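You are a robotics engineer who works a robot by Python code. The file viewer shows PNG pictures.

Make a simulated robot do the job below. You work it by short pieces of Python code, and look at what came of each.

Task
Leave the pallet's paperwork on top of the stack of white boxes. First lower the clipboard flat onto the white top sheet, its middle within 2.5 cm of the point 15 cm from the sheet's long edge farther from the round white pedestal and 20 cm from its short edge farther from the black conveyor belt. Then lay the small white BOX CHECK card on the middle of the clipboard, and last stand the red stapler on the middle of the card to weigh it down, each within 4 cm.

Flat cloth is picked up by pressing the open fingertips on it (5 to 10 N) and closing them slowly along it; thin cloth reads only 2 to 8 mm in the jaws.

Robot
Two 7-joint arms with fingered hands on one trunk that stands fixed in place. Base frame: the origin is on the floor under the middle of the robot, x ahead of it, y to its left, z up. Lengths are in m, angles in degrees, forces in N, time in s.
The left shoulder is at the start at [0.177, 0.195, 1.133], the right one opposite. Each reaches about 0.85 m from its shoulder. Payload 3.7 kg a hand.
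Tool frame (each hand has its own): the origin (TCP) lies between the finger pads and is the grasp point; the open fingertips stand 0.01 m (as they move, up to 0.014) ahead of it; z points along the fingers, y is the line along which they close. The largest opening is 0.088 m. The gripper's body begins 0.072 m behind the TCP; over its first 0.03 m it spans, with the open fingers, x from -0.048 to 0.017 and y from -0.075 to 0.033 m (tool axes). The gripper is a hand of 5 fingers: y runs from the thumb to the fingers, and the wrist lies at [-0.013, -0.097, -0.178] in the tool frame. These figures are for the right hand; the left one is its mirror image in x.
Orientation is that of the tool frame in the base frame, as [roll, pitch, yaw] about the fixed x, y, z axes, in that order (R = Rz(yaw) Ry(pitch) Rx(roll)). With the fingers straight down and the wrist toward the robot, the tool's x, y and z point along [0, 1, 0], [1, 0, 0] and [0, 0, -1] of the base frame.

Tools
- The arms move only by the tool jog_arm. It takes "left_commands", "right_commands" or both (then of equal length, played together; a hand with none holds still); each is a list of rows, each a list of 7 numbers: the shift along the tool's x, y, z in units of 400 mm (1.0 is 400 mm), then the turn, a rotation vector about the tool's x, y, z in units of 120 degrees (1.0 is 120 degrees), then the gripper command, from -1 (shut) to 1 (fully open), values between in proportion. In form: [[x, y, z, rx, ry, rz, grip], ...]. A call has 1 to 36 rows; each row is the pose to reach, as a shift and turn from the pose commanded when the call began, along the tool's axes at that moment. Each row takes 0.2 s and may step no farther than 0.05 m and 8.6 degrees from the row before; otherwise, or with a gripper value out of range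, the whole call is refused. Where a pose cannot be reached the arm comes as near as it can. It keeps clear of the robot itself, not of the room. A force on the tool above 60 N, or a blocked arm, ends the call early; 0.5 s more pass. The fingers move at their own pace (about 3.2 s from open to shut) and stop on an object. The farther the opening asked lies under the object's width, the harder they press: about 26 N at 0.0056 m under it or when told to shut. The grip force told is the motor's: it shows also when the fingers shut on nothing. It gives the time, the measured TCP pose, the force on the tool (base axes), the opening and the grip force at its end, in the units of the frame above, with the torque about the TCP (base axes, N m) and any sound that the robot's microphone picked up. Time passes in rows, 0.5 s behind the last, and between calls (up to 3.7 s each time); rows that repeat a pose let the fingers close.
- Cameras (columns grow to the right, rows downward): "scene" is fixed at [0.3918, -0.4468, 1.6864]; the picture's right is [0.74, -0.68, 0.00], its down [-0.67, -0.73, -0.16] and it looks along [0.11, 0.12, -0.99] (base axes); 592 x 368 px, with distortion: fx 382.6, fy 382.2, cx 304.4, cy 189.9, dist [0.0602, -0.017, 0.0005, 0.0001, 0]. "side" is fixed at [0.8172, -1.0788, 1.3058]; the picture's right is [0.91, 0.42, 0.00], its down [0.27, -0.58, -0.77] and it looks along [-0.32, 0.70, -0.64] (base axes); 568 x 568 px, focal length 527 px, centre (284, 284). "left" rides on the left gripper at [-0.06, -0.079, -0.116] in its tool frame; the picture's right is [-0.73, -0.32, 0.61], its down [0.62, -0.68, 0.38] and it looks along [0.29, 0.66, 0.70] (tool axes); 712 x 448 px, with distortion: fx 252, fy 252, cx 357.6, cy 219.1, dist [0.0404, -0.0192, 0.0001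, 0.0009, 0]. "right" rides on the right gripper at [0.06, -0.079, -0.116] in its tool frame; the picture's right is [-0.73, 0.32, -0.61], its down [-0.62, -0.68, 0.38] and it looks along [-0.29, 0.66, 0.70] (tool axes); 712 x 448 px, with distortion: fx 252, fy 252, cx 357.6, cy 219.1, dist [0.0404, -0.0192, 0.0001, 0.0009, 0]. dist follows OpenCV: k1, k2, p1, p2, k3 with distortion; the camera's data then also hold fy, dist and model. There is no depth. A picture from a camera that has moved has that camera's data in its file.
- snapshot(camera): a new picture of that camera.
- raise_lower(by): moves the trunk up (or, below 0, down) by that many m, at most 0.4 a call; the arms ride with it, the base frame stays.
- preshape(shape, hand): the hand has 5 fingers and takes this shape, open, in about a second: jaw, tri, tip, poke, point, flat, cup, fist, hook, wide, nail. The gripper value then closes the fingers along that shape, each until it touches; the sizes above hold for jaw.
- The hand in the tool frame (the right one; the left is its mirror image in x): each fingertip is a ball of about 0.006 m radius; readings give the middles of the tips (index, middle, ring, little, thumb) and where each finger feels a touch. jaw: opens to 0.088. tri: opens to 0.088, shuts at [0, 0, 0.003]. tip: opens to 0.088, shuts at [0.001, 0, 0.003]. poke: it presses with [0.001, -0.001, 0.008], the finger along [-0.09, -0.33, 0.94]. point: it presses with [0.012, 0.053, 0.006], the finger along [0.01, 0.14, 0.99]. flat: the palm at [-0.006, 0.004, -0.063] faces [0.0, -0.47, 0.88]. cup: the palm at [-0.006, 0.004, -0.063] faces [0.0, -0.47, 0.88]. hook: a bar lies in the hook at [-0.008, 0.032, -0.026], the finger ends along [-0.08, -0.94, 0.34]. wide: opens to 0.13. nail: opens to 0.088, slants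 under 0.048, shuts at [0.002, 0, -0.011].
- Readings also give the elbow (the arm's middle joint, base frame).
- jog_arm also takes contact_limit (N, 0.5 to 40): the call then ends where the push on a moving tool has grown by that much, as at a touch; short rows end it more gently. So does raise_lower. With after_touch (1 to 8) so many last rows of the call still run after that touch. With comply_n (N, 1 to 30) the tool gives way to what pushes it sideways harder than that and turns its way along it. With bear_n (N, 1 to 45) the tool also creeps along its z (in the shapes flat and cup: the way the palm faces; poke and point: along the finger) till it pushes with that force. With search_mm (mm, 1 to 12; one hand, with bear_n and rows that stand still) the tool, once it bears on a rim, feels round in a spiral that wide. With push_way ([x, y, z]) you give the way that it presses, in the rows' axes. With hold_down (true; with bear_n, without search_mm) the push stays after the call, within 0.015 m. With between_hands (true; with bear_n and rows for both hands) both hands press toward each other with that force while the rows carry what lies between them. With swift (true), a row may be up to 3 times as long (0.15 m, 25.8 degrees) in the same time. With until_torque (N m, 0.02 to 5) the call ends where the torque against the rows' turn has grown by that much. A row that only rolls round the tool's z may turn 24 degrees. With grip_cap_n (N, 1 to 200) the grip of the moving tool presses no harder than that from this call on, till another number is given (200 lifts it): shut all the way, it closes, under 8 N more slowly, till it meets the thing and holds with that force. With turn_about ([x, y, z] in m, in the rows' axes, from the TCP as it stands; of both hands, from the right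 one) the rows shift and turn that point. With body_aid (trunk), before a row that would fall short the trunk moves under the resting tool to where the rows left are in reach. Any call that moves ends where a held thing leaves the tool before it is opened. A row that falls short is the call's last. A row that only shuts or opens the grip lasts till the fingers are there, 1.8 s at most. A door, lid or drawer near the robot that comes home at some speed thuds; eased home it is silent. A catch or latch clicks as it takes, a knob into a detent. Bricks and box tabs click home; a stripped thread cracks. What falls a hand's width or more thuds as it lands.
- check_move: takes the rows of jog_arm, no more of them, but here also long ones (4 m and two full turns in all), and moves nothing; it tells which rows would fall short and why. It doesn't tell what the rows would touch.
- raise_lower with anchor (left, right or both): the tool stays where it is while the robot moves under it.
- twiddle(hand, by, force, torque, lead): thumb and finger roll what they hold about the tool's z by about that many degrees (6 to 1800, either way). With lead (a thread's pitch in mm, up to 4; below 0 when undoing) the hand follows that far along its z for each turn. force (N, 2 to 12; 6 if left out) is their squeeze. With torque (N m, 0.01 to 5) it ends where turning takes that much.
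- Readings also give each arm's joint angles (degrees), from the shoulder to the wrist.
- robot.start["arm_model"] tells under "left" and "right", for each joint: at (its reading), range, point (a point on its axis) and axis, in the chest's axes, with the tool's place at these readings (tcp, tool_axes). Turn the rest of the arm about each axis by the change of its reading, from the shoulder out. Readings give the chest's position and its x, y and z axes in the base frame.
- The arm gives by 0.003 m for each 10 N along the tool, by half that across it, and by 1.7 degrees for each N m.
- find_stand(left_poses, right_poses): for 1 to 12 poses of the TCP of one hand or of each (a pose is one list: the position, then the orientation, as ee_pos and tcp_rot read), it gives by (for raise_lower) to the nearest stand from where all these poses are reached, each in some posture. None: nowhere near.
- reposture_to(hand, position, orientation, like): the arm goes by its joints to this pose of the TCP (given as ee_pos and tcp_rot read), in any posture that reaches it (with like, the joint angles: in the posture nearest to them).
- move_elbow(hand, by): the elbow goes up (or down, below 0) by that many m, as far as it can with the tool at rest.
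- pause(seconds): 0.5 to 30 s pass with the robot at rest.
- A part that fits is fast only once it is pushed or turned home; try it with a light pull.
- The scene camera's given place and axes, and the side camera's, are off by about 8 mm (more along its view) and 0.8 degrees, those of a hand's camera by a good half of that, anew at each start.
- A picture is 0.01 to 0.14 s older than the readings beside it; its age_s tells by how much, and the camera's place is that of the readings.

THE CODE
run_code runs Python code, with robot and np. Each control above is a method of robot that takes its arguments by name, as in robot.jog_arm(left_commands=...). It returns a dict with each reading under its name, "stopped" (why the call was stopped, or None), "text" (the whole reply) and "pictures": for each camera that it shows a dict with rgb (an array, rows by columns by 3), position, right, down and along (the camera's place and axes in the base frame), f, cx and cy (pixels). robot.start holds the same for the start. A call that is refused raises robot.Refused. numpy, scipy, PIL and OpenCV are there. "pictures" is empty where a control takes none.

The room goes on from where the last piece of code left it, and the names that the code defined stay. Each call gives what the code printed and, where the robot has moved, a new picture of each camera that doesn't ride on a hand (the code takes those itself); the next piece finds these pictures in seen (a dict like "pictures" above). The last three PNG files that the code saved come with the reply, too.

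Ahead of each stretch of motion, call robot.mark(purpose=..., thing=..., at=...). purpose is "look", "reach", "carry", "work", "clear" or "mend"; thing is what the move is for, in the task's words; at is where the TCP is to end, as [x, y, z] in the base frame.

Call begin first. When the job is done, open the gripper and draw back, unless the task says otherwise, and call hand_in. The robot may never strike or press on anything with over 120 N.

Request:
begin()

```text
The code runs in /workdir/runs/start0.
time_s: 0.0
left_ee_pos: [0.5902, -0.0945, 0.9994]
left_tcp_rot: [179.9, 0.0, 90.0]
left_wrist_force: [0.0, -1.1, 0.0]
left_torque: [0.01, -0.01, -0.01]
left_opening: 0.088
left_grip_force: 0.1
left_shape: jaw
left_fingertips: [[-0.0051, 0.0488, 0.0014], [0.0089, 0.0502, 0.0035], [0.0233, 0.05, -0.0007], [0.0357, 0.0486, -0.016], [-0.0011, -0.05, 0.0012]]
left_joint angles: [103.9, 7.3, -71.0, 108.6, 44.7, -110.9, 84.1]
left_elbow: [0.5056, 0.2094, 1.0767]
right_ee_pos: [0.3732, -0.4157, 0.9128]
right_tcp_rot: [-179.9, -0.1, 90.1]
right_wrist_force: [0.2, 0.1, -0.1]
right_torque: [-0.01, -0.03, 0.0]
right_opening: 0.0882
right_grip_force: 0.0
right_shape: jaw
right_fingertips: [[0.0048, 0.0491, 0.0023], [-0.0089, 0.0502, 0.0031], [-0.0233, 0.05, 0.0], [-0.0363, 0.0478, -0.0161], [-0.0008, -0.0499, 0.0019]]
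right_joint angles: [52.3, 135.9, -72.8, 143.8, 13.0, -8.8, 89.4]
right_elbow: [0.0831, -0.4492, 1.3341]
trunk travel left (down, up): [-0.156, 0.259]
chest position: [0.1587, -0.0003, 1.1412]
chest axes: [[0.9028, 0.0002, -0.4301], [-0.0002, 1.0, 0.0], [0.4301, 0.0001, 0.9028]]
at 0 s; pictures: scene, side
```

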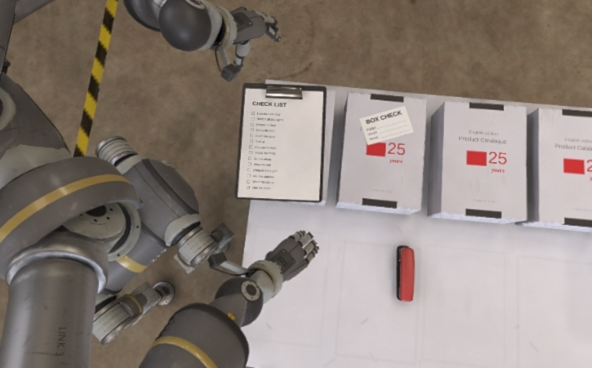

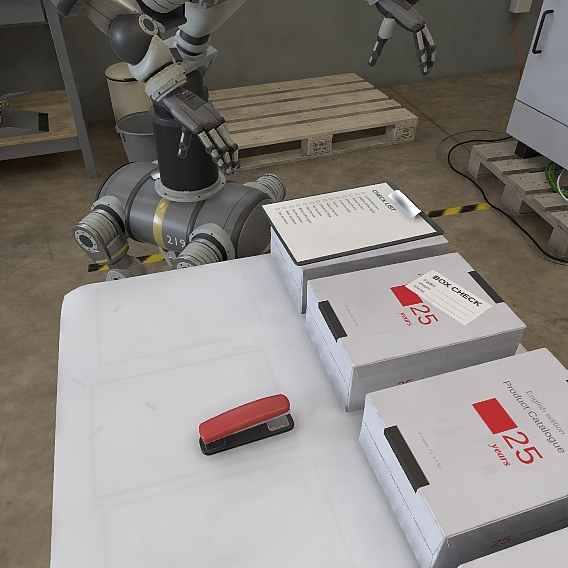

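```python
from PIL import Image
import cv2
print(robot.start.keys())
P=robot.start['pictures']
for k,v in P.items():
    print(k,{a:b for a,b in v.items() if a!='rgb'})
def save(p,name,s=2,crop=None):
    im=Image.fromarray(np.asarray(p['rgb']).astype(np.uint8))
    if crop: im=im.crop(crop)
    im=im.resize((int(im.width*s),int(im.height*s)),Image.BICUBIC); im.save(name)
L=robot.snapshot(camera='left'); R=robot.snapshot(camera='right')
print(L['text'])
pl=L['pictures']['left']; pr=R['pictures']['right']
print({a:b for a,b in pl.items() if a!='rgb'});print({a:b for a,b in pr.items() if a!='rgb'})
save(pl,'l.png');save(pr,'r.png');save(P['scene'],'s.png',2.5)
print(robot.start['arm_model'])
```

```text
dict_keys(['stopped', 'text', 'time_s', 'left_ee_pos', 'left_tcp_rot', 'left_wrist_force', 'left_torque', 'left_opening', 'left_grip_force', 'left_shape', 'left_fingertips', 'left_joint angles', 'left_elbow', 'right_ee_pos', 'right_tcp_rot', 'right_wrist_force', 'right_torque', 'right_opening', 'right_grip_force', 'right_shape', 'right_fingertips', 'right_joint angles', 'right_elbow', 'trunk travel left (down, up)', 'chest position', 'chest axes', 'pictures', 'arm_model'])
scene {'position': array([ 0.3918, -0.4468,  1.6864]), 'right': array([ 0.737 , -0.6759,  0.    ]), 'down': array([-0.6669, -0.7271, -0.1631]), 'along': array([ 0.1103,  0.1202, -0.9866]), 'f': 382.6, 'cx': 304.4, 'cy': 189.9, 'fy': 382.2, 'dist': array([ 0.0602, -0.017 ,  0.0005,  0.0001,  0.    ]), 'model': 'radial', 'age_s': 0.035}
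right {'position': array([ 0.2939, -0.3554,  1.0293]), 'right': array([ 0.3262, -0.7264,  0.6049]), 'down': array([-0.6806, -0.6246, -0.3828]), 'along': array([ 0.656 , -0.287 , -0.6982]), 'f': 252.0, 'cx': 357.6, 'cy': 219.1, 'fy': 252.0, 'dist': array([ 0.0404, -0.0192,  0.0001,  0.0009,  0.    ]), 'model': 'radial', 'age_s': 0.03}
left {'position': array([ 0.511 , -0.1535,  1.1167]), 'right': array([-0.3224, -0.7269, -0.6064]), 'down': array([-0.6815,  0.6228, -0.3843]), 'along': array([ 0.6571,  0.2893, -0.6961]), 'f': 252.0, 'cx': 357.6, 'cy': 219.1, 'fy': 252.0, 'dist': array([ 0.0404, -0.0192,  0.0001,  0.0009,  0.    ]), 'model': 'radial', 'age_s': 0.039}
side {'position': array([ 0.8172, -1.0788,  1.3058]), 'right': array([0.9069, 0.4213, 0.    ]), 'down': array([ 0.2682, -0.5775, -0.7711]), 'along': array([-0.3248,  0.6993, -0.6367]), 'f': 526.9, 'cx': 284.0, 'cy': 284.0, 'age_s': 0.053}
taken
{'position': array([ 0.511 , -0.1535,  1.1167]), 'right': array([-0.3224, -0.7269, -0.6064]), 'down': array([-0.6815,  0.6228, -0.3843]), 'along': array([ 0.6571,  0.2893, -0.6961]), 'f': 252.0, 'cx': 357.6, 'cy': 219.1, 'fy': 252.0, 'dist': array([ 0.0404, -0.0192,  0.0001,  0.0009,  0.    ]), 'model': 'radial', 'age_s': 0.039}
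{'position': array([ 0.2939, -0.3554,  1.0293]), 'right': array([ 0.3262, -0.7264,  0.6049]), 'down': array([-0.6806, -0.6246, -0.3828]), 'along': array([ 0.656 , -0.287 , -0.6982]), 'f': 252.0, 'cx': 357.6, 'cy': 219.1, 'fy': 252.0, 'dist': array([ 0.0404, -0.0192,  0.0001,  0.0009,  0.    ]), 'model': 'radial', 'age_s': 0.03}
{'left': {'at': [103.93, 7.29, -71.03, 108.62, 44.68, -110.87, 84.08], 'range': [[-66.0, 170.0], [-23.0, 147.0], [-147.0, 147.0], [2.0, 144.0], [-164.0, 164.0], [-115.0, 115.0], [-172.0, 172.0]], 'point': [[0.02, 0.125, 0.0], [0.02, 0.195, 0.0], [0.1161, 0.2077, 0.0238], [0.3415, 0.2091, 0.0898], [0.3426, 0.1123, 0.1245], [0.286, -0.0818, 0.1767], [0.3348, -0.0818, 0.1513]], 'axis': [[0.0, -1.0, 0.0], [-0.2408, 0.0, 0.9706], [-0.9627, -0.1269, -0.2388], [0.2677, -0.3225, -0.9079], [0.2712, 0.9295, -0.2501], [-0.4597, -0.1033, -0.882], [-0.8868, -0.0002, 0.4622]], 'slides': [False, False, False, False, False, False, False], 'tcp': [0.4499, -0.0944, 0.0579], 'tool_axes': [[-0.0002, 1.0, -0.0001], [0.9028, 0.0002, 0.43], [0.43, 0.0, -0.9028]]}, 'right': {'at': [52.34, 135.94, -72.81, 143.81, 13.0, -8.82, 89.43], 'range': [[-66.0, 170.0], [-23.0, 147.0], [-147.0, 147.0], [2.0, 144.0], [-164.0, 164.0], [-115.0, 115.0], [-172.0, 172.0]], 'point': [[0.02, -0.125, 0.0], [0.02, -0.195, 0.0], [-0.0368, -0.2644, 0.0438], [-0.1481, -0.447, 0.141], [-0.055, -0.4606, 0.0998], [0.1281, -0.4281, 0.0045], [0.1768, -0.4279, -0.0209]], 'axis': [[0.0, -1.0, 0.0], [-0.611, 0.0, -0.7916], [-0.5689, -0.6954, 0.4391], [0.421, 0.2124, 0.8818], [0.8763, 0.1559, -0.4559], [0.4629, -0.01, 0.8863], [0.8864, 0.0027, -0.4629]], 'slides': [False, False, False, False, False, False, False], 'tcp': [0.2919, -0.4149, -0.1145], 'tool_axes': [[-0.0023, 1.0, 0.0013], [0.9031, 0.0015, 0.4293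], [0.4293, 0.0022, -0.9031]]}}
at 0 s; pictures: l.png, r.png, s.png
```

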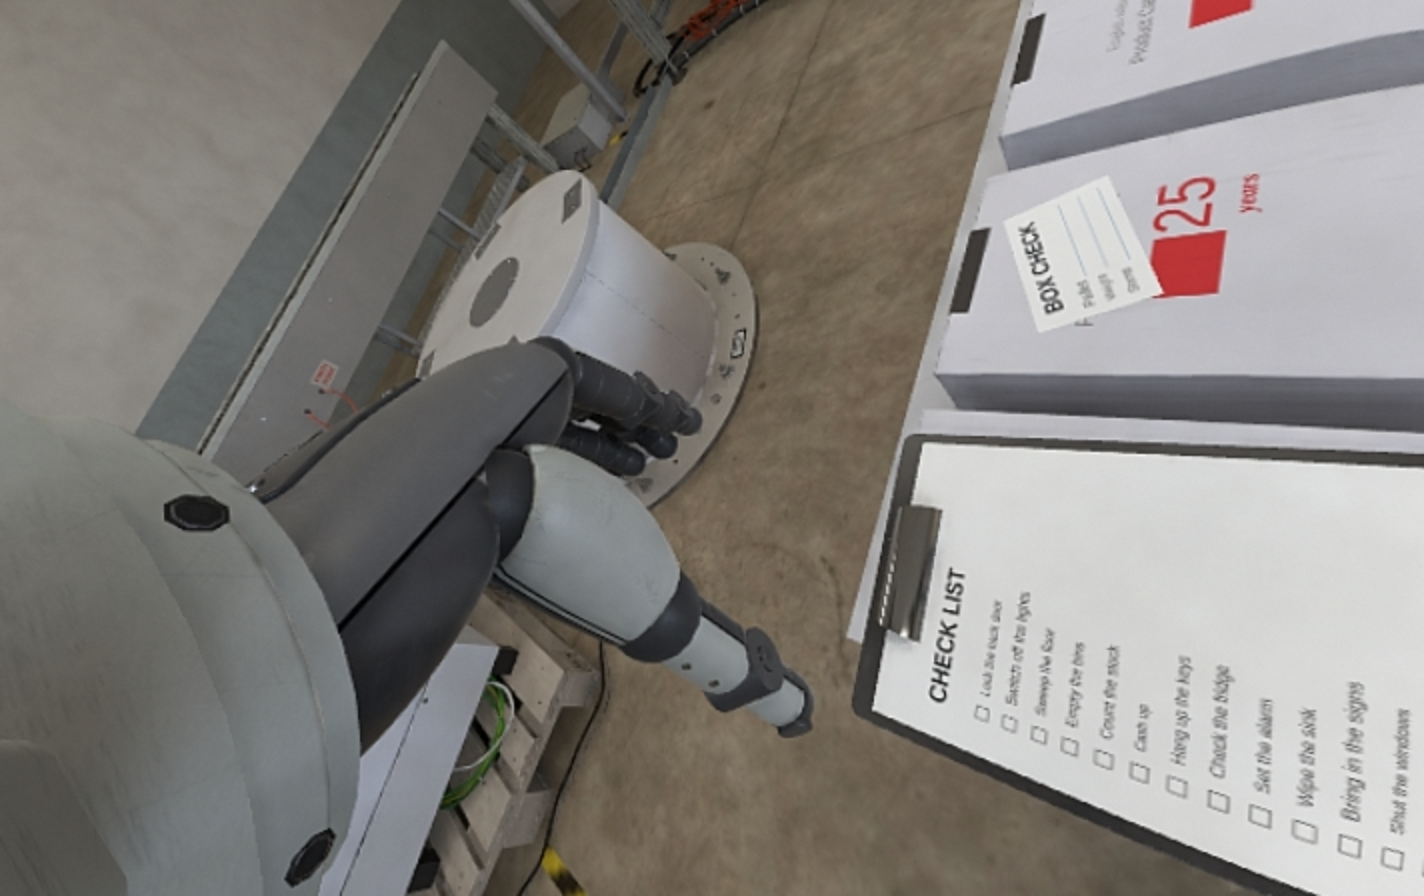

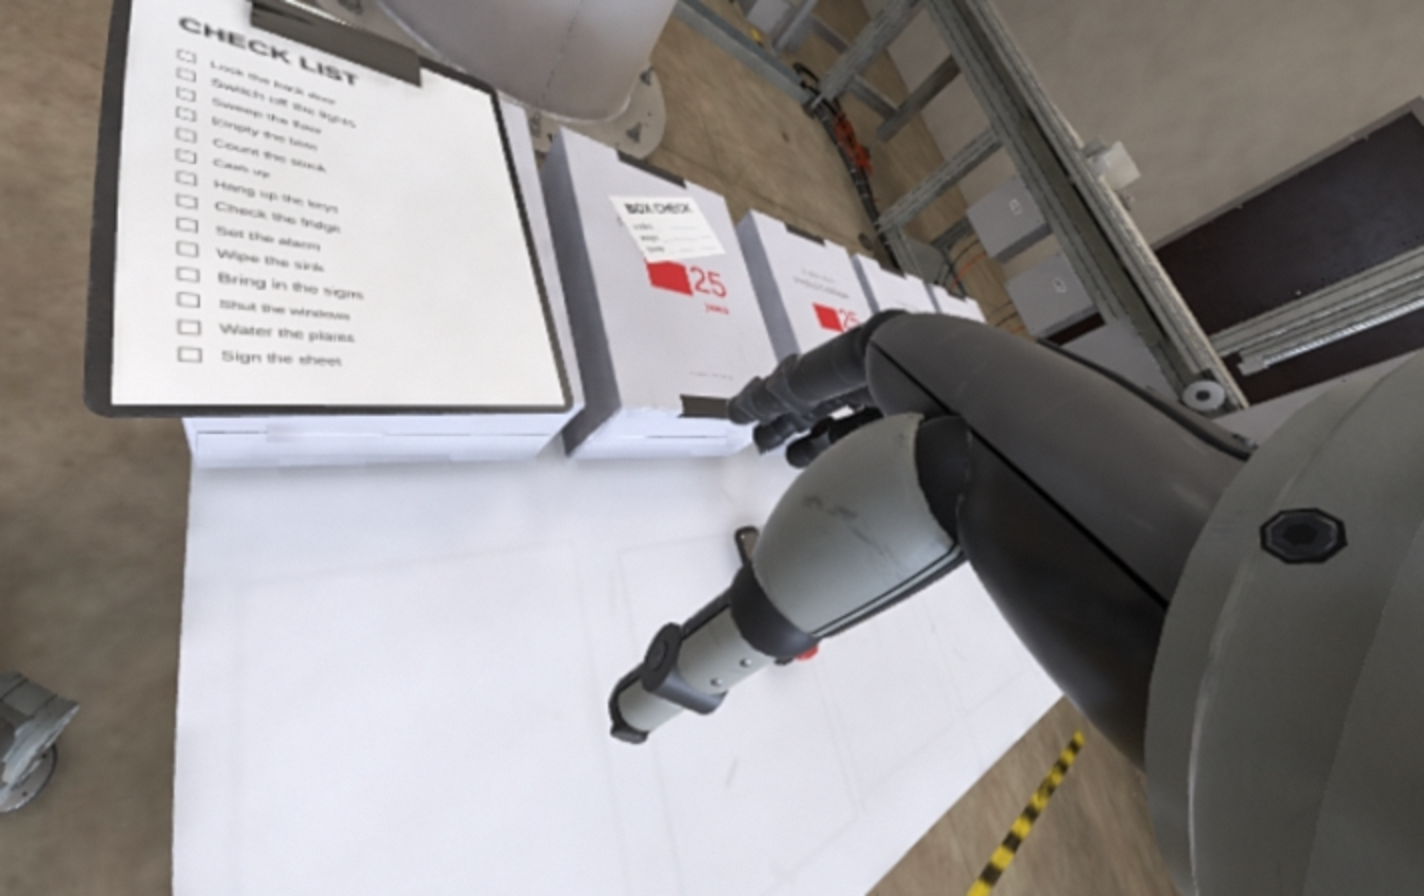

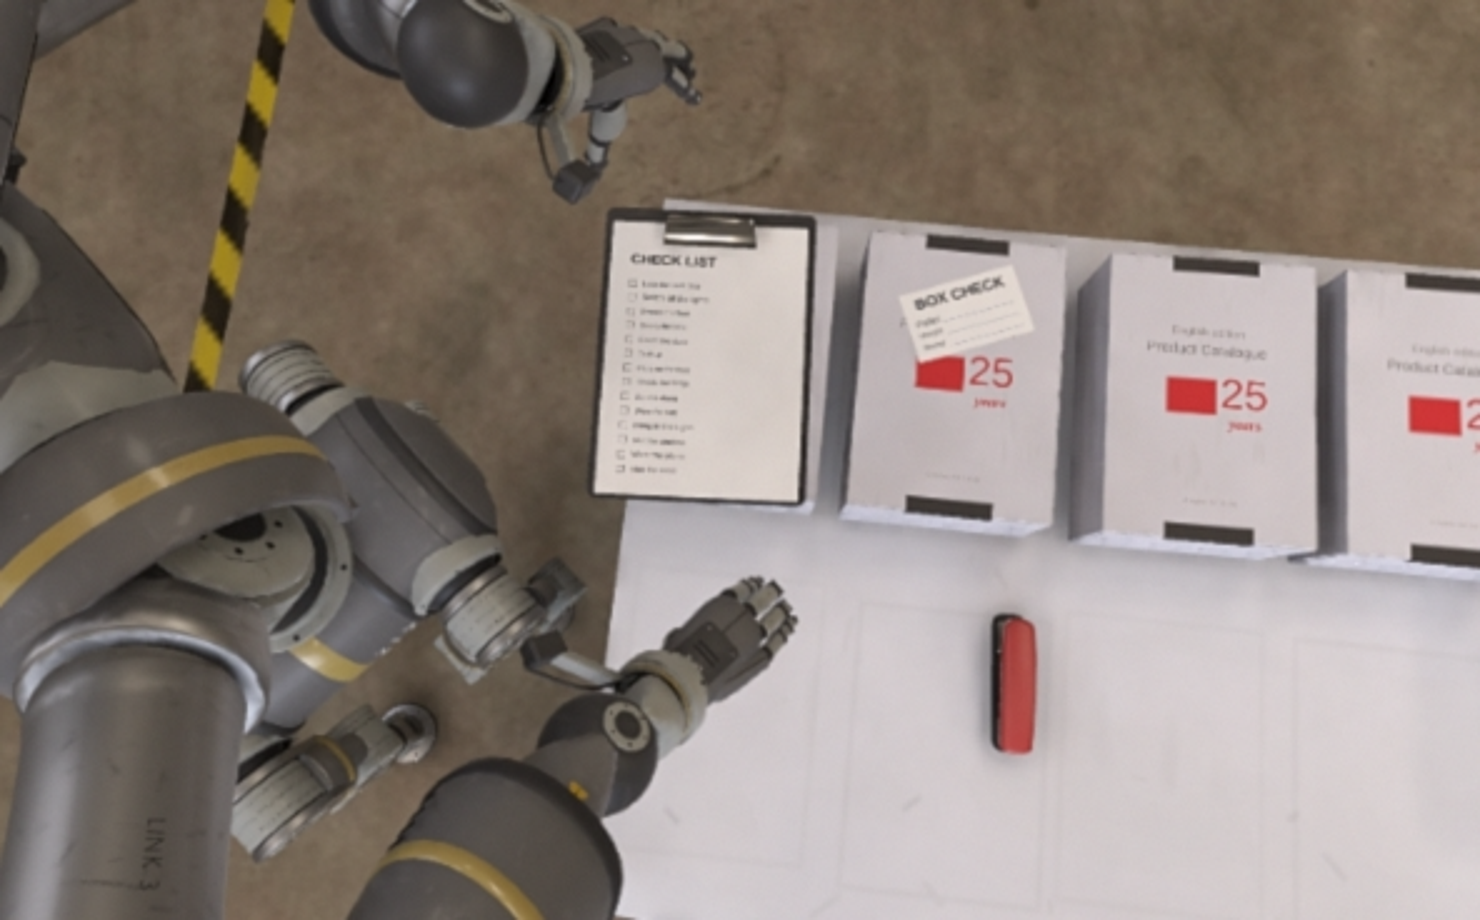

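```python
save(P['side'],'sd.png',2.5)
save(P['side'],'sd2.png',5,(250,160,540,380))
save(P['side'],'sd3.png',5,(40,240,320,480))
```

```text
at 0 s; pictures: sd.png, sd2.png, sd3.png
```

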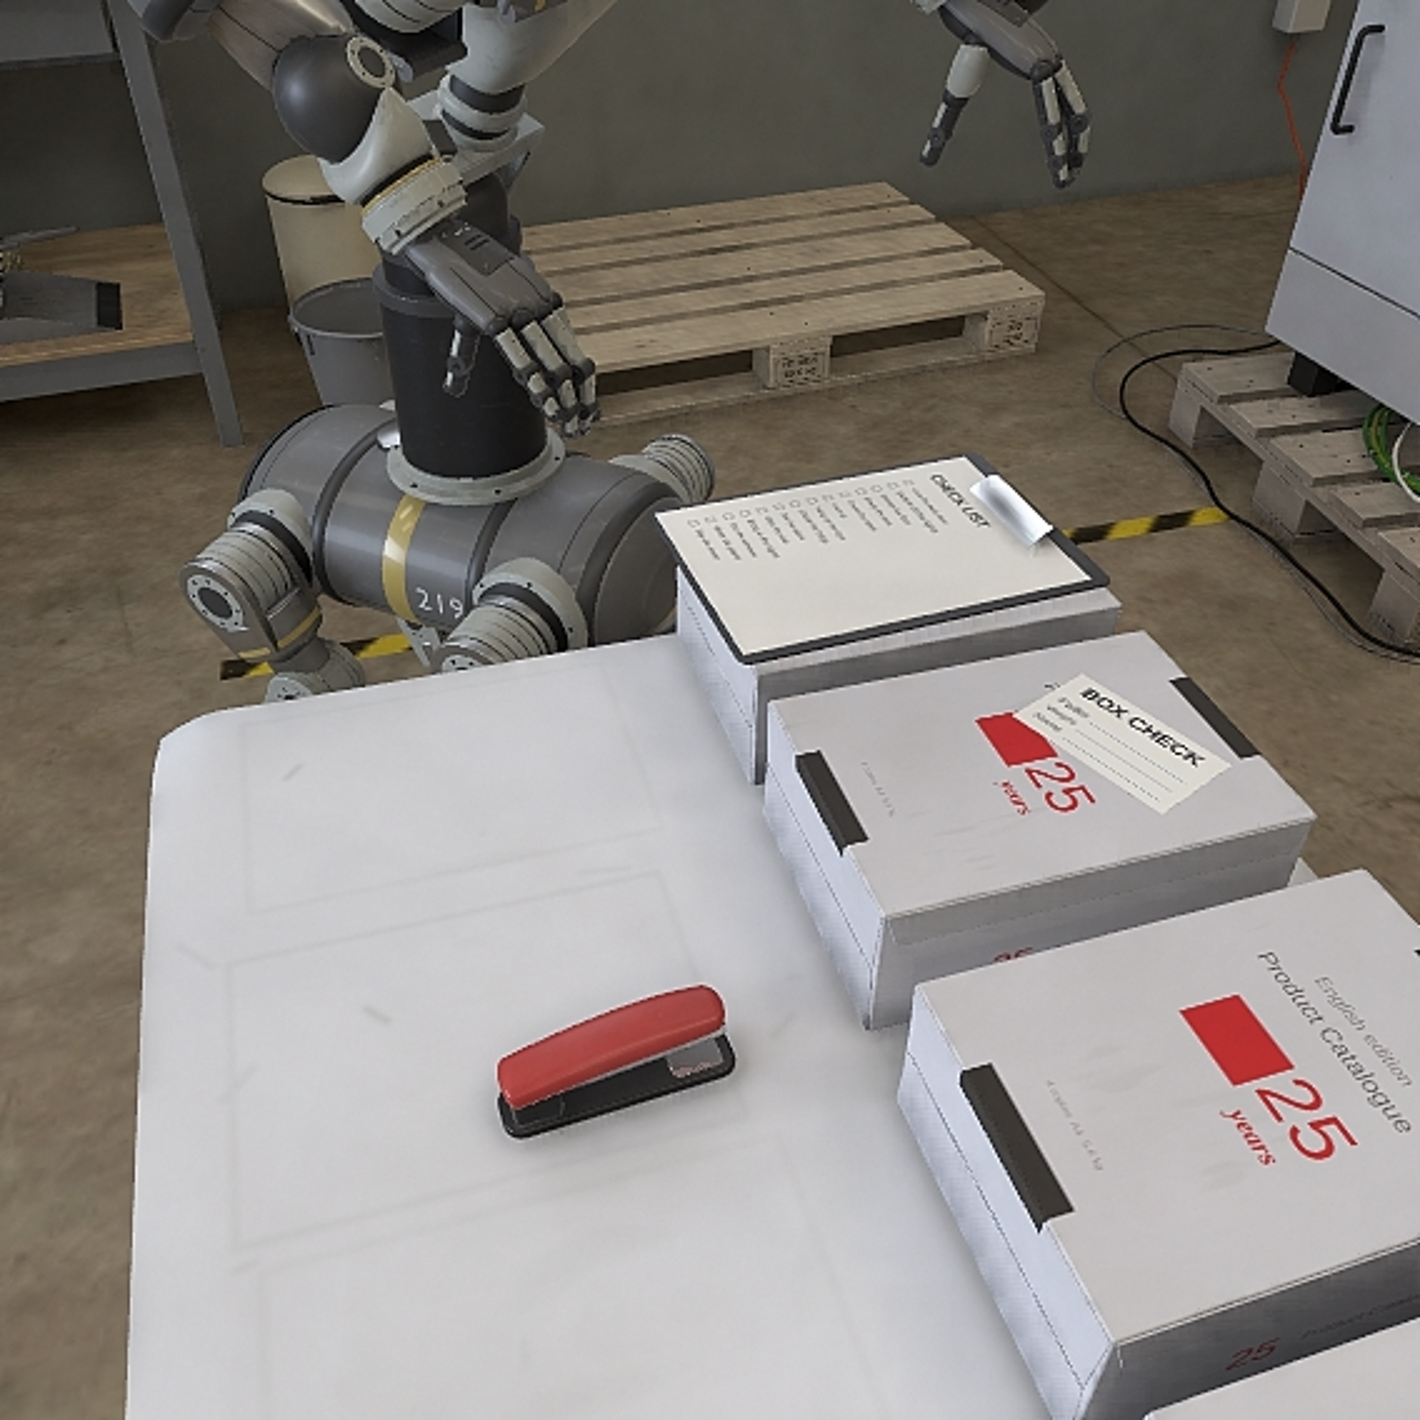

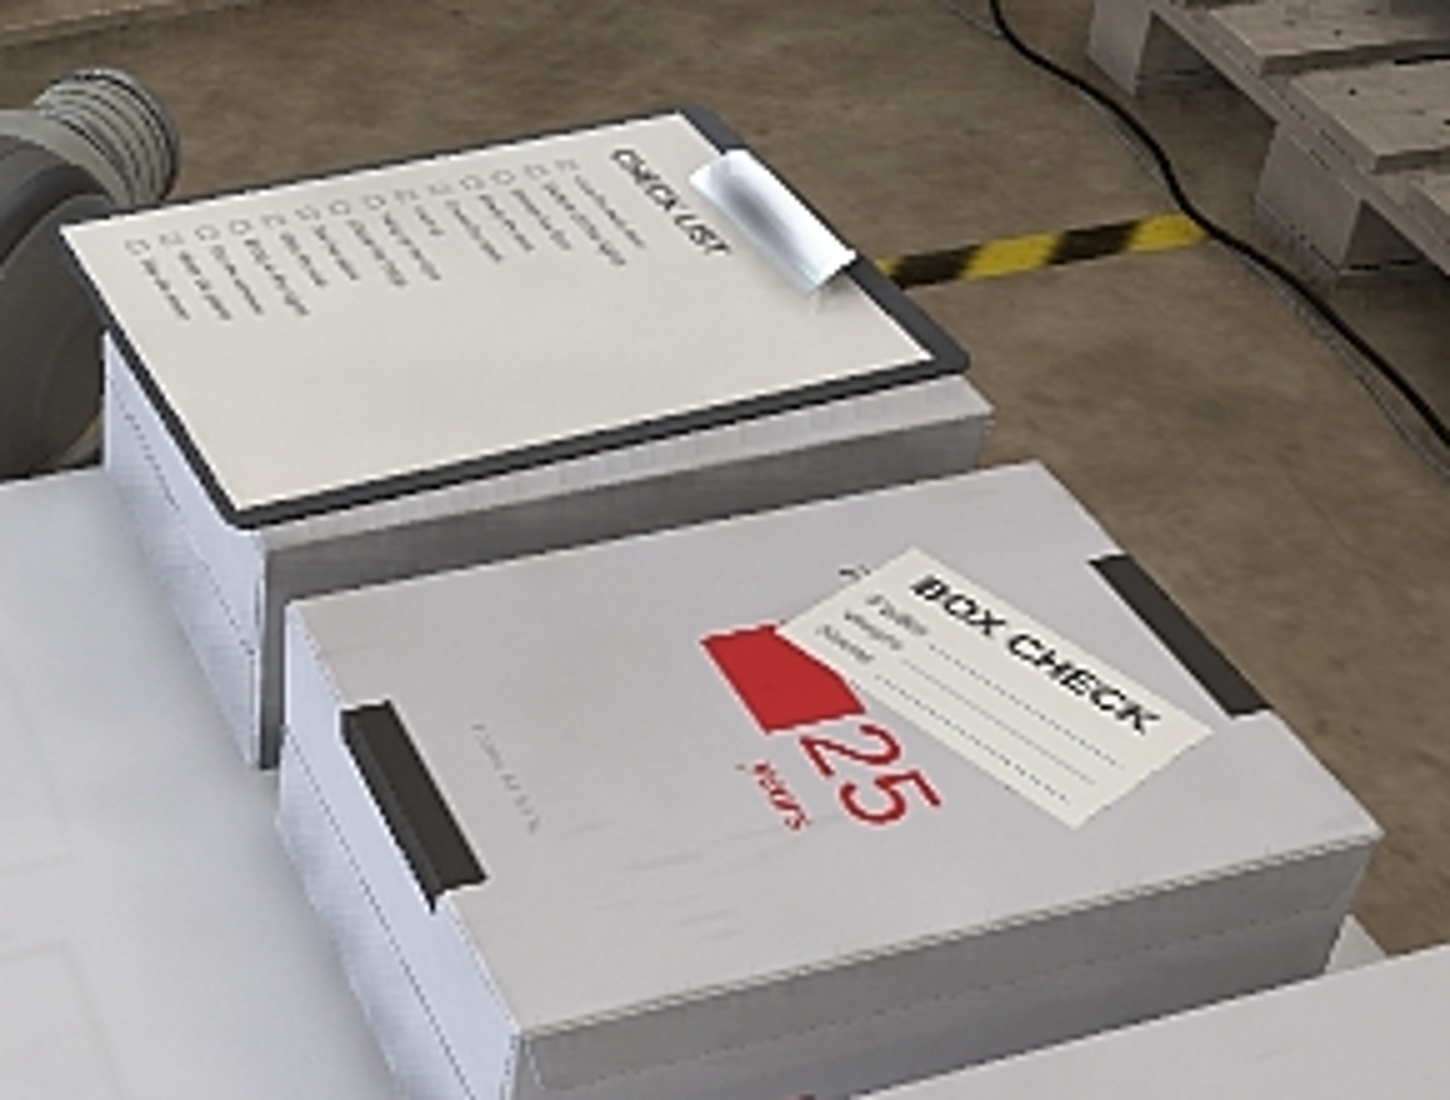

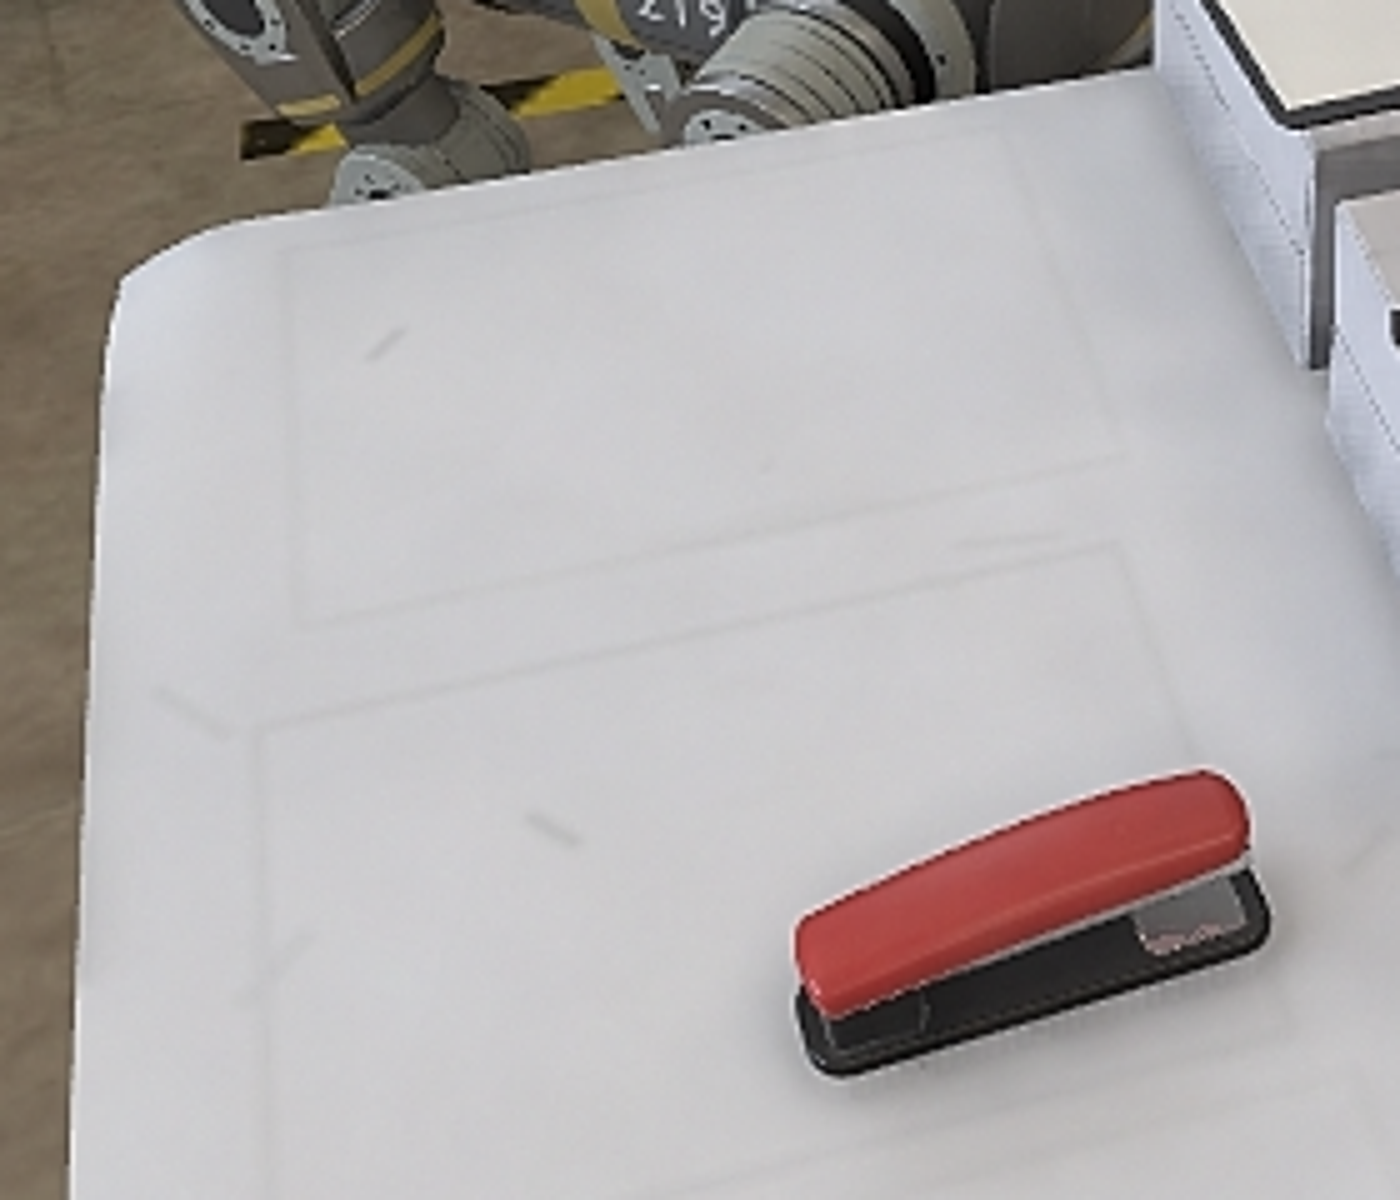

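```python
from scipy.spatial.transform import Rotation as Rot
from scipy.optimize import least_squares
cams={'scene':P['scene'],'side':P['side'],'left':pl,'right':pr}
def Kd(p):
    K=np.array([[p['f'],0,p['cx']],[0,p.get('fy',p['f']),p['cy']],[0,0,1.]])
    return K,np.array(p.get('dist',np.zeros(5)),float)
def RT(p,d=None):
    Rm=np.array([p['right'],p['down'],p['along']],float).T
    u,_,vt=np.linalg.svd(Rm);Rm=u@vt
    t=np.array(p['position'],float)
    if d is not None:
        t=t+Rm@d[:3]; Rm=Rm@Rot.from_rotvec(d[3:]).as_matrix()
    return Rm,t
def proj(p,X,d=None):
    Rm,t=RT(p,d);K,D=Kd(p)
    Xc=(np.atleast_2d(X)-t)@Rm
    return cv2.projectPoints(Xc,np.zeros(3),np.zeros(3),K,D)[0].reshape(-1,2)
def ray(p,uv,d=None):
    Rm,t=RT(p,d);K,D=Kd(p)
    n=cv2.undistortPointsIter(np.array(uv,float).reshape(1,1,2),K,D,None,None,(3,100,1e-9)).ravel()
    v=Rm@np.array([n[0],n[1],1]);return t,v/np.linalg.norm(v)
def onz(p,uv,z,d=None):
    t,v=ray(p,uv,d);return t+v*(z-t[2])/v[2]
def tri(obs,D={}):
    A=np.zeros((3,3));b=np.zeros(3)
    for c,uv in obs.items():
        t,v=ray(cams[c],uv,D.get(c));M=np.eye(3)-np.outer(v,v);A+=M;b+=M@t
    return np.linalg.solve(A,b)
S=lambda x,y:(x/2.5,y/2.5)
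H=lambda x,y:(x/2,y/2)
S2=lambda x,y:(250+x/5,160+y/5)
S3=lambda x,y:(40+x/5,240+y/5)
obs={
'pTL':dict(scene=S(613,221),side=S2(680,112),left=H(872,711)),
'pTR':dict(scene=S(808,228),side=S2(932,357),left=H(921,443),right=H(492,94)),
'pBR':dict(scene=S(799,502),side=S2(240,511),right=H(565,407)),
'pBL':dict(scene=S(594,493),side=S2(62,229),right=H(111,404)),
'cTL':dict(scene=S(899,296),side=S2(914,547),left=H(1039,333),right=H(610,196)),
'cTR':dict(scene=S(1012,265),side=S2(1213,732),left=H(1003,221),right=H(691,197)),
'cBR':dict(scene=S(1034,331),side=S2(1077,828),left=H(1108,176),right=H(725,255)),
'cBL':dict(scene=S(921,363),side=S2(779,628),left=H(1162,293),right=H(646,260)),
'r2BL':dict(scene=S(915,387),side=S2(700,638),left=H(1220,293),right=H(651,285)),
'r2BR':dict(scene=S(962,391),side=S2(765,733),left=H(1226,230),right=H(692,296)),
'r3BL':dict(scene=S(1166,411),side=S(1180,1010),right=H(822,328)),
'r3TL':dict(scene=S(1167,377),side=S(1240,994),left=H(1189,27),right=H(813,303)),
'r3BR':dict(scene=S(1216,415),side=S(1233,1087)),
'b2TL':dict(scene=S(872,232),side=S2(1038,460),left=H(936,374),right=H(560,127)),
'b2TR':dict(scene=S(1066,248),side=S2(1384,830),left=H(988,178),right=H(724,196)),
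'b2BL':dict(scene=S(847,505),side=S2(287,603),right=H(621,406)),
'b3TL':dict(scene=S(1112,254),side=S(1365,869),left=H(1000,137),right=H(751,209)),
'b3BL':dict(scene=S(1103,530),side=S(917,985)),
'shTL':dict(scene=S(665,199),left=H(847,637)),
'mark':dict(scene=S(910,804),side=S3(553,830),right=H(732,772)),
}
for k,o in obs.items():
    X=tri(o);print(k,X.round(4),{c:(proj(cams[c],X)[0]-uv).round(1).tolist() for c,uv in o.items()})
```

```text
pTL [ 0.5758 -0.0142  0.722 ] {'scene': [0.3, -3.6], 'side': [-0.7, 0.4], 'left': [5.4, 2.4]}
pTR [ 0.7234 -0.1582  0.7182] {'scene': [-0.4, -3.4], 'side': [-0.2, 0.5], 'left': [5.0, 1.0], 'right': [0.9, 0.4]}
pBR [ 0.5123 -0.3704  0.7195] {'scene': [-0.6, -2.4], 'side': [-2.1, 0.7], 'right': [2.0, 1.2]}
pBL [ 0.3646 -0.2234  0.7226] {'scene': [-0.5, -2.2], 'side': [-2.0, 0.0], 'right': [4.9, 2.0]}
cTL [ 0.7441 -0.2778  0.7132] {'scene': [-0.4, -3.4], 'side': [-0.1, 0.8], 'left': [5.3, 0.4], 'right': [0.8, 0.6]}
cTR [ 0.8575 -0.3333  0.7115] {'scene': [-0.4, -3.8], 'side': [-0.3, 0.5], 'left': [4.4, 1.0], 'right': [1.5, 0.9]}
cBR [ 0.8237 -0.4013  0.7109] {'scene': [-0.2, -3.8], 'side': [-0.9, 1.3], 'left': [5.1, 0.3], 'right': [1.0, 0.4]}
cBL [ 0.7113 -0.3441  0.7126] {'scene': [-0.8, -4.3], 'side': [-0.3, 1.1], 'left': [6.5, 0.7], 'right': [1.9, 1.6]}
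r2BL [ 0.6879 -0.3609  0.7127] {'scene': [-0.4, -3.5], 'side': [-0.1, 1.0], 'left': [6.5, 0.5], 'right': [1.1, 1.1]}
r2BR [ 0.7218 -0.3979  0.7117] {'scene': [-0.1, -3.4], 'side': [0.2, 0.8], 'left': [6.7, 0.8], 'right': [1.0, 0.8]}
r3BL [ 0.8584 -0.5567  0.7131] {'scene': [-0.1, -2.5], 'side': [-2.0, 0.3], 'right': [0.8, 1.5]}
r3TL [ 0.8893 -0.5303  0.7125] {'scene': [0.3, -4.0], 'side': [-0.3, 0.7], 'left': [5.5, 0.1], 'right': [0.7, 0.8]}
r3BR [ 0.8911 -0.5974  0.7143] {'scene': [0.8, -1.3], 'side': [-2.9, 0.5]}
b2TL [ 0.7732 -0.204   0.7113] {'scene': [-0.9, -3.9], 'side': [-1.2, 1.3], 'left': [4.1, 0.7], 'right': [2.0, 0.6]}
b2TR [ 0.9133 -0.3594  0.7117] {'scene': [-0.1, -3.8], 'side': [-1.0, 0.4], 'left': [3.6, 0.2], 'right': [0.8, 1.0]}
b2BL [ 0.5475 -0.4049  0.7147] {'scene': [-0.7, -2.7], 'side': [-1.3, 0.2], 'right': [2.0, 2.7]}
b3TL [ 0.9451 -0.3963  0.7107] {'scene': [-0.1, -4.1], 'side': [-1.0, 0.5], 'left': [3.7, 0.4], 'right': [1.1, 1.1]}
b3BL [ 0.7206 -0.6028  0.7144] {'scene': [0.5, -1.3], 'side': [-2.5, 0.4]}
shTL [0.663 0.019 0.597] {'scene': [0.3, -2.9], 'left': [4.1, 1.8]}
mark [ 0.3924 -0.6854  0.605 ] {'scene': [0.5, -2.0], 'side': [-1.2, 0.1], 'right': [0.2, 2.3]}
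at 0 s; pictures: none, as the robot has not moved
```

```python
st=robot.start
def TR(r,h): return np.array(r[h+'_ee_pos'],float),Rot.from_euler('xyz',r[h+'_tcp_rot'],degrees=True).as_matrix()
def tips(r,h):
    p,Rm=TR(r,h);return p+np.array(r[h+'_fingertips'])@Rm.T
def BA(obs,known=[],extra=None):
    names=list(obs);cn=list(cams)
    x0=np.concatenate([np.zeros(6*len(cn))]+[tri(obs[k]) for k in names])
    def f(x):
        D={c:x[6*i:6*i+6] for i,c in enumerate(cn)};X=dict(zip(names,x[6*len(cn):].reshape(-1,3)))
        r=[]
        for c in cn:
            s=1 if c in('scene','side') else .55
            r+=list(D[c]/(s*np.array([.0046,.0046,.008,*[np.radians(.5)]*3])))
        for k in names:
            for c,uv in obs[k].items(): r+=list((proj(cams[c],X[k],D[c])[0]-uv)/.5)
        for c,Xk,uv,sg in known: r+=list((proj(cams[c],Xk,D[c])[0]-uv)/sg)
        if extra: r+=extra(X)
        return np.array(r)
    s=least_squares(f,x0,loss='soft_l1',f_scale=2,x_scale=0.01)
    x=s.x
    return {c:x[6*i:6*i+6] for i,c in enumerate(cn)},dict(zip(names,x[6*len(cn):].reshape(-1,3)))
def ex(X):
    r=[]
    for g,sg in((['pTL','pTR','pBR','pBL'],.0005),(['cTL','cTR','cBR','cBL','r2BL','r2BR','r3BL','r3TL','r3BR'],.0007)):
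        z=np.array([X[k][2] for k in g]);r+=list((z-z.mean())/sg)
    return r
D,X=BA(obs,extra=ex)
for c in D: print(c,D[c][:3].round(4),np.degrees(D[c][3:]).round(2))
for k,o in obs.items(): print(k,X[k].round(4),{c:(proj(cams[c],X[k],D[c])[0]-uv).round(1).tolist() for c,uv in o.items()})
for a,b in [('pTL','pTR'),('pBL','pBR'),('pTL','pBL'),('pTR','pBR'),('cTL','cTR'),('cTR','cBR')]: print(a,b,np.linalg.norm(X[a]-X[b]))
from PIL import ImageDraw
def ov(p,pts,d=None,s=4,crop=None,rad=None,lines=None):
    im=Image.fromarray(np.asarray(p['rgb']).astype(np.uint8))
    crop=crop or (0,0,im.width,im.height)
    im=im.crop(crop);im=im.resize((int(im.width*s),int(im.height*s)),Image.BICUBIC)
    dr=ImageDraw.Draw(im)
    for Xk in pts:
        u=(proj(p,Xk,d)[0]-crop[:2])*s
        r=3 if rad is None else rad*p['f']/((Xk-p['position'])@p['along'])*s
        dr.ellipse([u[0]-r,u[1]-r,u[0]+r,u[1]+r],outline=(0,255,0))
    for l in lines or []:
        l=np.array(l);q=np.concatenate([np.linspace(l[i],l[i+1],12) for i in range(len(l)-1)])
        u=(proj(p,q,d)-crop[:2])*s;dr.line([tuple(a) for a in u],fill=(0,120,255))
    return im
def tile(ims,name,cols=3):
    w=max(i.width for i in ims);h=max(i.height for i in ims);rows=-(-len(ims)//cols)
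    o=Image.new('RGB',(w*cols,h*rows))
    for i,im in enumerate(ims): o.paste(im,(i%cols*w,i//cols*h))
    o.save(name)
tl,tr_=tips(st,'left'),tips(st,'right')
tile([ov(cams['side'],tl,D['side'],6,(360,10,440,90),.006),ov(cams['side'],tr_,D['side'],6,(170,110,250,190),.006),ov(cams['scene'],tl,D['scene'],6,(215,0,295,80),.006),ov(cams['scene'],tr_,D['scene'],6,(250,215,330,295),.006),ov(cams['left'],tl,D['left'],2.4,(250,180,450,380),.006),ov(cams['right'],tr_,D['right'],2.4,(260,180,460,380),.006)],'t.png')
```

```text
scene [-0.0021 -0.005  -0.0058] [ 0.35  0.08 -0.02]
side [ 0.0033 -0.0006 -0.001 ] [-0.22 -0.04 -0.03]
left [ 0.0019  0.0003 -0.0026] [-0.13  0.03  0.11]
right [0.0001 0.0003 0.0013] [0.03 0.05 0.35]
pTL [ 0.5789 -0.0072  0.7157] {'scene': [0.5, -0.1], 'side': [0.0, 0.1], 'left': [-0.0, 0.3]}
pTR [ 0.7279 -0.1556  0.7156] {'scene': [0.3, 0.3], 'side': [0.7, -0.2], 'left': [0.5, -0.3], 'right': [-1.0, -0.1]}
pBR [ 0.5168 -0.3673  0.7156] {'scene': [-0.1, 0.0], 'side': [-0.6, 0.4], 'right': [0.0, -0.6]}
pBL [ 0.3677 -0.2168  0.7156] {'scene': [-0.1, -0.3], 'side': [-0.4, 0.0], 'right': [0.1, -0.1]}
cTL [ 0.7479 -0.2761  0.7112] {'scene': [-0.1, 0.3], 'side': [0.4, 0.1], 'left': [0.1, -0.3], 'right': [-0.6, 0.0]}
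cTR [ 0.8615 -0.3324  0.7107] {'scene': [-0.2, 0.0], 'side': [0.3, -0.4], 'left': [0.2, 0.3], 'right': [0.6, 0.1]}
cBR [ 0.8274 -0.4003  0.7105] {'scene': [-0.0, -0.2], 'side': [-0.5, 0.1], 'left': [-0.1, -0.2], 'right': [0.2, -0.7]}
cBL [ 0.7146 -0.3426  0.7112] {'scene': [-0.6, -0.8], 'side': [-0.0, 0.1], 'left': [-0.1, 0.2], 'right': [0.6, 0.7]}
r2BL [ 0.6908 -0.3597  0.7113] {'scene': [-0.2, 0.1], 'side': [-0.1, 0.0], 'left': [-0.3, -0.1], 'right': [-0.0, 0.4]}
r2BR [ 0.7249 -0.397   0.7108] {'scene': [0.2, 0.2], 'side': [0.3, -0.3], 'left': [0.2, 0.2], 'right': [0.1, -0.1]}
r3BL [ 0.8646 -0.5551  0.7112] {'scene': [-0.0, 0.2], 'side': [-0.0, 0.1], 'right': [-0.2, -0.2]}
r3TL [ 0.8932 -0.5298  0.7114] {'scene': [0.1, -0.3], 'side': [-0.0, 0.2], 'left': [0.3, 0.3], 'right': [-0.1, -0.2]}
r3BR [ 0.8988 -0.5932  0.7109] {'scene': [-0.0, 0.5], 'side': [0.2, -0.2]}
b2TL [ 0.7775 -0.2017  0.7094] {'scene': [-0.5, -0.2], 'side': [-0.4, 0.4], 'left': [-0.3, -0.1], 'right': [0.3, -0.1]}
b2TR [ 0.9179 -0.3586  0.7103] {'scene': [0.1, 0.1], 'side': [-0.1, -0.0], 'left': [-0.3, -0.2], 'right': [-0.2, 0.2]}
b2BL [ 0.5524 -0.4018  0.7111] {'scene': [-0.2, -0.4], 'side': [0.3, -0.2], 'right': [0.1, 0.6]}
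b3TL [ 0.9498 -0.3957  0.7096] {'scene': [0.0, -0.3], 'side': [-0.2, 0.0], 'left': [-0.2, 0.0], 'right': [0.2, 0.2]}
b3BL [ 0.7269 -0.5987  0.7101] {'scene': [-0.1, 0.3], 'side': [0.2, -0.0]}
shTL [0.6616 0.0186 0.6124] {'scene': [0.0, -0.0], 'left': [0.0, 0.0]}
mark [ 0.396  -0.684   0.6011] {'scene': [0.8, 0.3], 'side': [0.0, -0.2], 'right': [-0.4, 0.0]}
pTL pTR 0.21026731447860306
pBL pBR 0.2117852778772774
pTL pBL 0.2975446128147663
pTR pBR 0.29893998102140057
cTL cTR 0.12675938245570786
cTR cBR 0.07604134151671015
at 0 s; pictures: t.png
```

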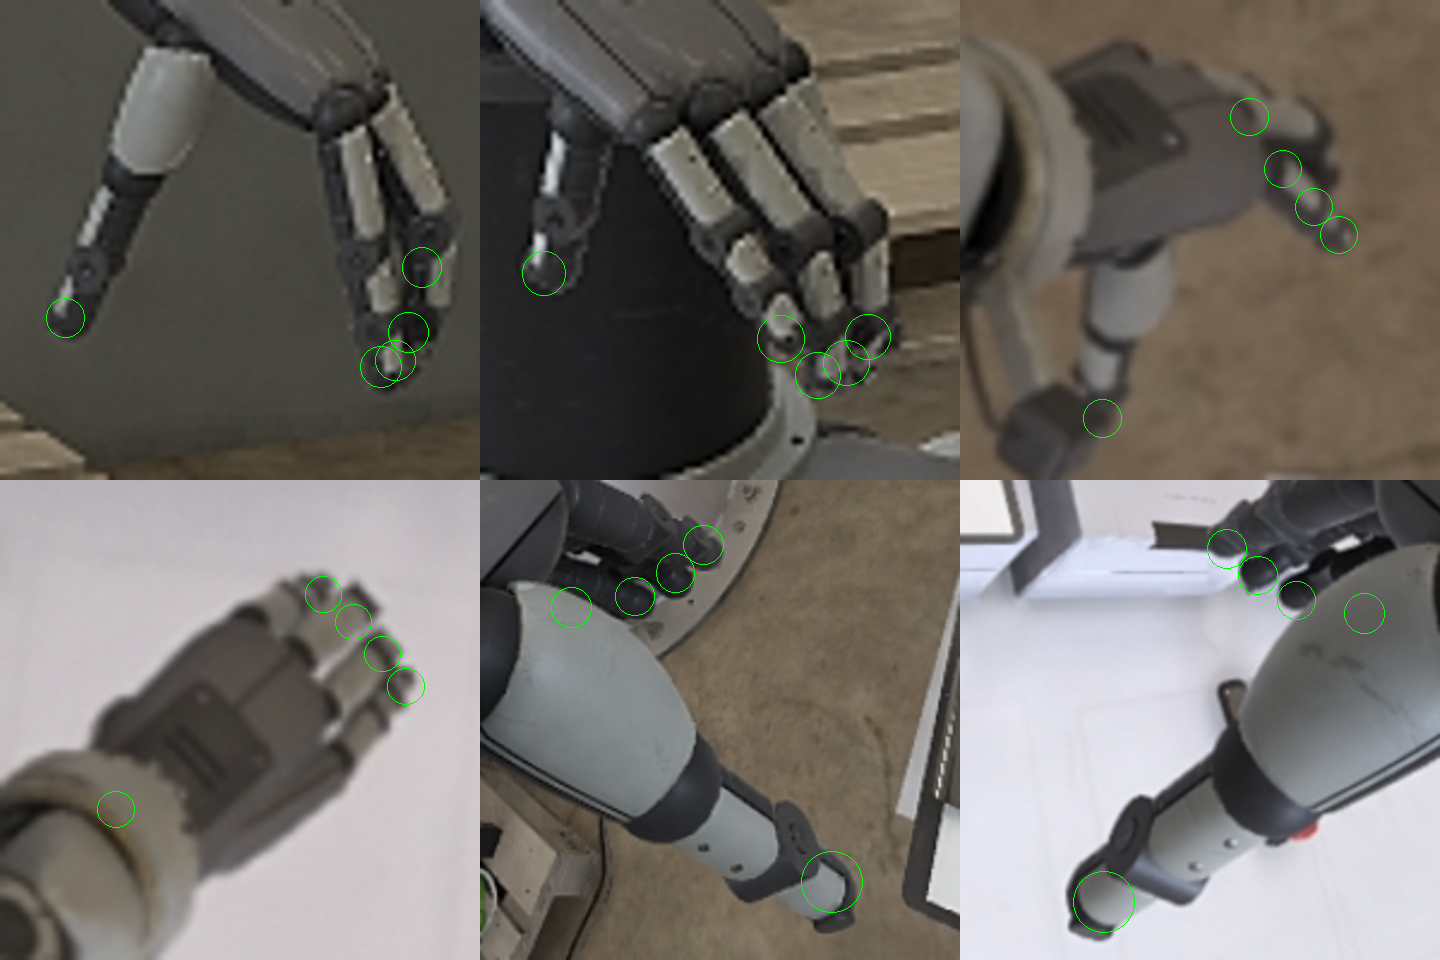

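```python
def ortho(p,z,d,o,u,v,ur,vr,res=.001):
    a=np.arange(ur[0],ur[1],res)+res/2;b=np.arange(vr[1],vr[0],-res)-res/2
    A,B=np.meshgrid(a,b);W=np.array([o[0],o[1],z])+A[...,None]*u+B[...,None]*v
    uv=proj(p,W.reshape(-1,3),d).reshape(*A.shape,2).astype(np.float32)-.5
    Rm,t=RT(p,d);Xc=(W-t)@Rm;bad=(Xc[...,2]<=0)|(np.hypot(Xc[...,0],Xc[...,1])>1.9*Xc[...,2])
    uv[bad]=-10
    im=cv2.remap(np.asarray(p['rgb']).astype(np.uint8),uv[...,0],uv[...,1],cv2.INTER_CUBIC)
    return Image.fromarray(im)
# sheet edges from each camera at a range of heights
E={'short':{'scene':[S(625,506),S(616,575),S(607,650)],'side':[S3(280,213),S3(700,143),S3(1140,69)],'right':[H(190,470),H(181,600),H(175,750),H(172,890)]},
'long':{'side':[S3(103,400),S3(88,680),S3(77,950),S3(69,1190),S(127,1410)],'right':[H(866,894),H(1060,696)],'scene':[S(620,916)]},
'far':{'scene':[S(665,199),S(870,217),S(1100,238),S(1330,257)],'left':[H(847,637),H(920,365),H(980,160)]}}
u0=np.array([1,-1,0])/2**.5;v0=np.array([1,1,0])/2**.5
for z in(.595,.605):
  print('z',z)
  for e in E:
    for c in E[e]:
        print(e,c,[(round(onz(cams[c],q,z,D[c])@u0,4),round(onz(cams[c],q,z,D[c])@v0,4)) for q in E[e][c]])
for nm,o in {'b2bot':dict(scene=S(840,519),side=S2(276,825),right=H(571,458)),'b1botR':dict(scene=S(810,514),side=S2(259,768),right=H(537,457)),'b1botL':dict(side=S2(104,472),right=H(196,467)),'b3bot':dict(scene=S(1070,541),side=S(898,1100)),'b1topL':dict(side=S2(105,337),right=H(182,417))}.items():
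    Y=tri(o,D);print(nm,Y.round(4),round(Y@u0,4),round(Y@v0,4),{c:(proj(cams[c],Y,D[c])[0]-uv).round(1).tolist() for c,uv in o.items()})
tile([ortho(cams[c],.603,D[c],[0,0],u0,v0,(.35,1.0),(-.4,.2)) for c in('scene','side','right')],'o1.png',2)
tile([ortho(cams[c],.7145,D[c],[0,0],u0,v0,(.35,1.0),(0,.5)) for c in cams],'o2.png',2)
```

```text
z 0.595
short scene [(np.float64(0.4286), np.float64(0.1098)), (np.float64(0.4238), np.float64(0.03)), (np.float64(0.4197), np.float64(-0.0542))]
short side [(np.float64(0.3976), np.float64(-0.2616)), (np.float64(0.411), np.float64(-0.0847)), (np.float64(0.4255), np.float64(0.1137))]
short right [(np.float64(0.4291), np.float64(0.1184)), (np.float64(0.4241), np.float64(0.038)), (np.float64(0.4202), np.float64(-0.0419)), (np.float64(0.4163), np.float64(-0.1076))]
long side [(np.float64(0.4923), np.float64(-0.3362)), (np.float64(0.6389), np.float64(-0.3463)), (np.float64(0.7541), np.float64(-0.3532)), (np.float64(0.8402), np.float64(-0.3578)), (np.float64(0.9656), np.float64(-0.3647))]
long right [(np.float64(0.8845), np.float64(-0.3639)), (np.float64(1.4774), np.float64(-0.394))]
long scene [(np.float64(0.4547), np.float64(-0.3303))]
far scene [(np.float64(0.4525), np.float64(0.4893)), (np.float64(0.7027), np.float64(0.477)), (np.float64(0.9794), np.float64(0.4605)), (np.float64(1.2478), np.float64(0.4454))]
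far left [(np.float64(0.4541), np.float64(0.489)), (np.float64(0.7673), np.float64(0.4706)), (np.float64(1.0583), np.float64(0.45))]
z 0.605
short scene [(np.float64(0.4301), np.float64(0.1085)), (np.float64(0.4253), np.float64(0.0294)), (np.float64(0.4213), np.float64(-0.0541))]
short side [(np.float64(0.4109), np.float64(-0.2604)), (np.float64(0.4241), np.float64(-0.0861)), (np.float64(0.4384), np.float64(0.1095))]
short right [(np.float64(0.4298), np.float64(0.1146)), (np.float64(0.4249), np.float64(0.0361)), (np.float64(0.4211), np.float64(-0.0419)), (np.float64(0.4173), np.float64(-0.1061))]
long side [(np.float64(0.5042), np.float64(-0.334)), (np.float64(0.6488), np.float64(-0.344)), (np.float64(0.7624), np.float64(-0.3507)), (np.float64(0.8472), np.float64(-0.3553)), (np.float64(0.9709), np.float64(-0.3621))]
long right [(np.float64(0.8747), np.float64(-0.3565)), (np.float64(1.4539), np.float64(-0.3859))]
long scene [(np.float64(0.4559), np.float64(-0.3276))]
far scene [(np.float64(0.4537), np.float64(0.4845)), (np.float64(0.7017), np.float64(0.4723)), (np.float64(0.9758), np.float64(0.456)), (np.float64(1.2418), np.float64(0.441))]
far left [(np.float64(0.4544), np.float64(0.4844)), (np.float64(0.7616), np.float64(0.4664)), (np.float64(1.047), np.float64(0.4461))]
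b2bot [ 0.5523 -0.4054  0.6041] 0.6772 0.1039 {'scene': [0.1, 0.1], 'side': [0.2, -0.1], 'right': [-0.2, 0.1]}
b1botR [ 0.5323 -0.3788  0.6035] 0.6443 0.1085 {'scene': [0.7, 0.1], 'side': [-0.5, -0.2], 'right': [-0.9, -0.4]}
b1botL [ 0.3894 -0.2214  0.5968] 0.4319 0.1188 {'side': [0.2, -0.1], 'right': [0.0, 0.5]}
b3bot [ 0.7275 -0.6     0.6001] 0.9387 0.0902 {'scene': [-0.1, 0.4], 'side': [0.7, -0.1]}
b1topL [ 0.3905 -0.2202  0.6693] 0.4318 0.1205 {'side': [0.2, -0.1], 'right': [0.0, 0.5]}
at 0 s; pictures: o1.png, o2.png
```

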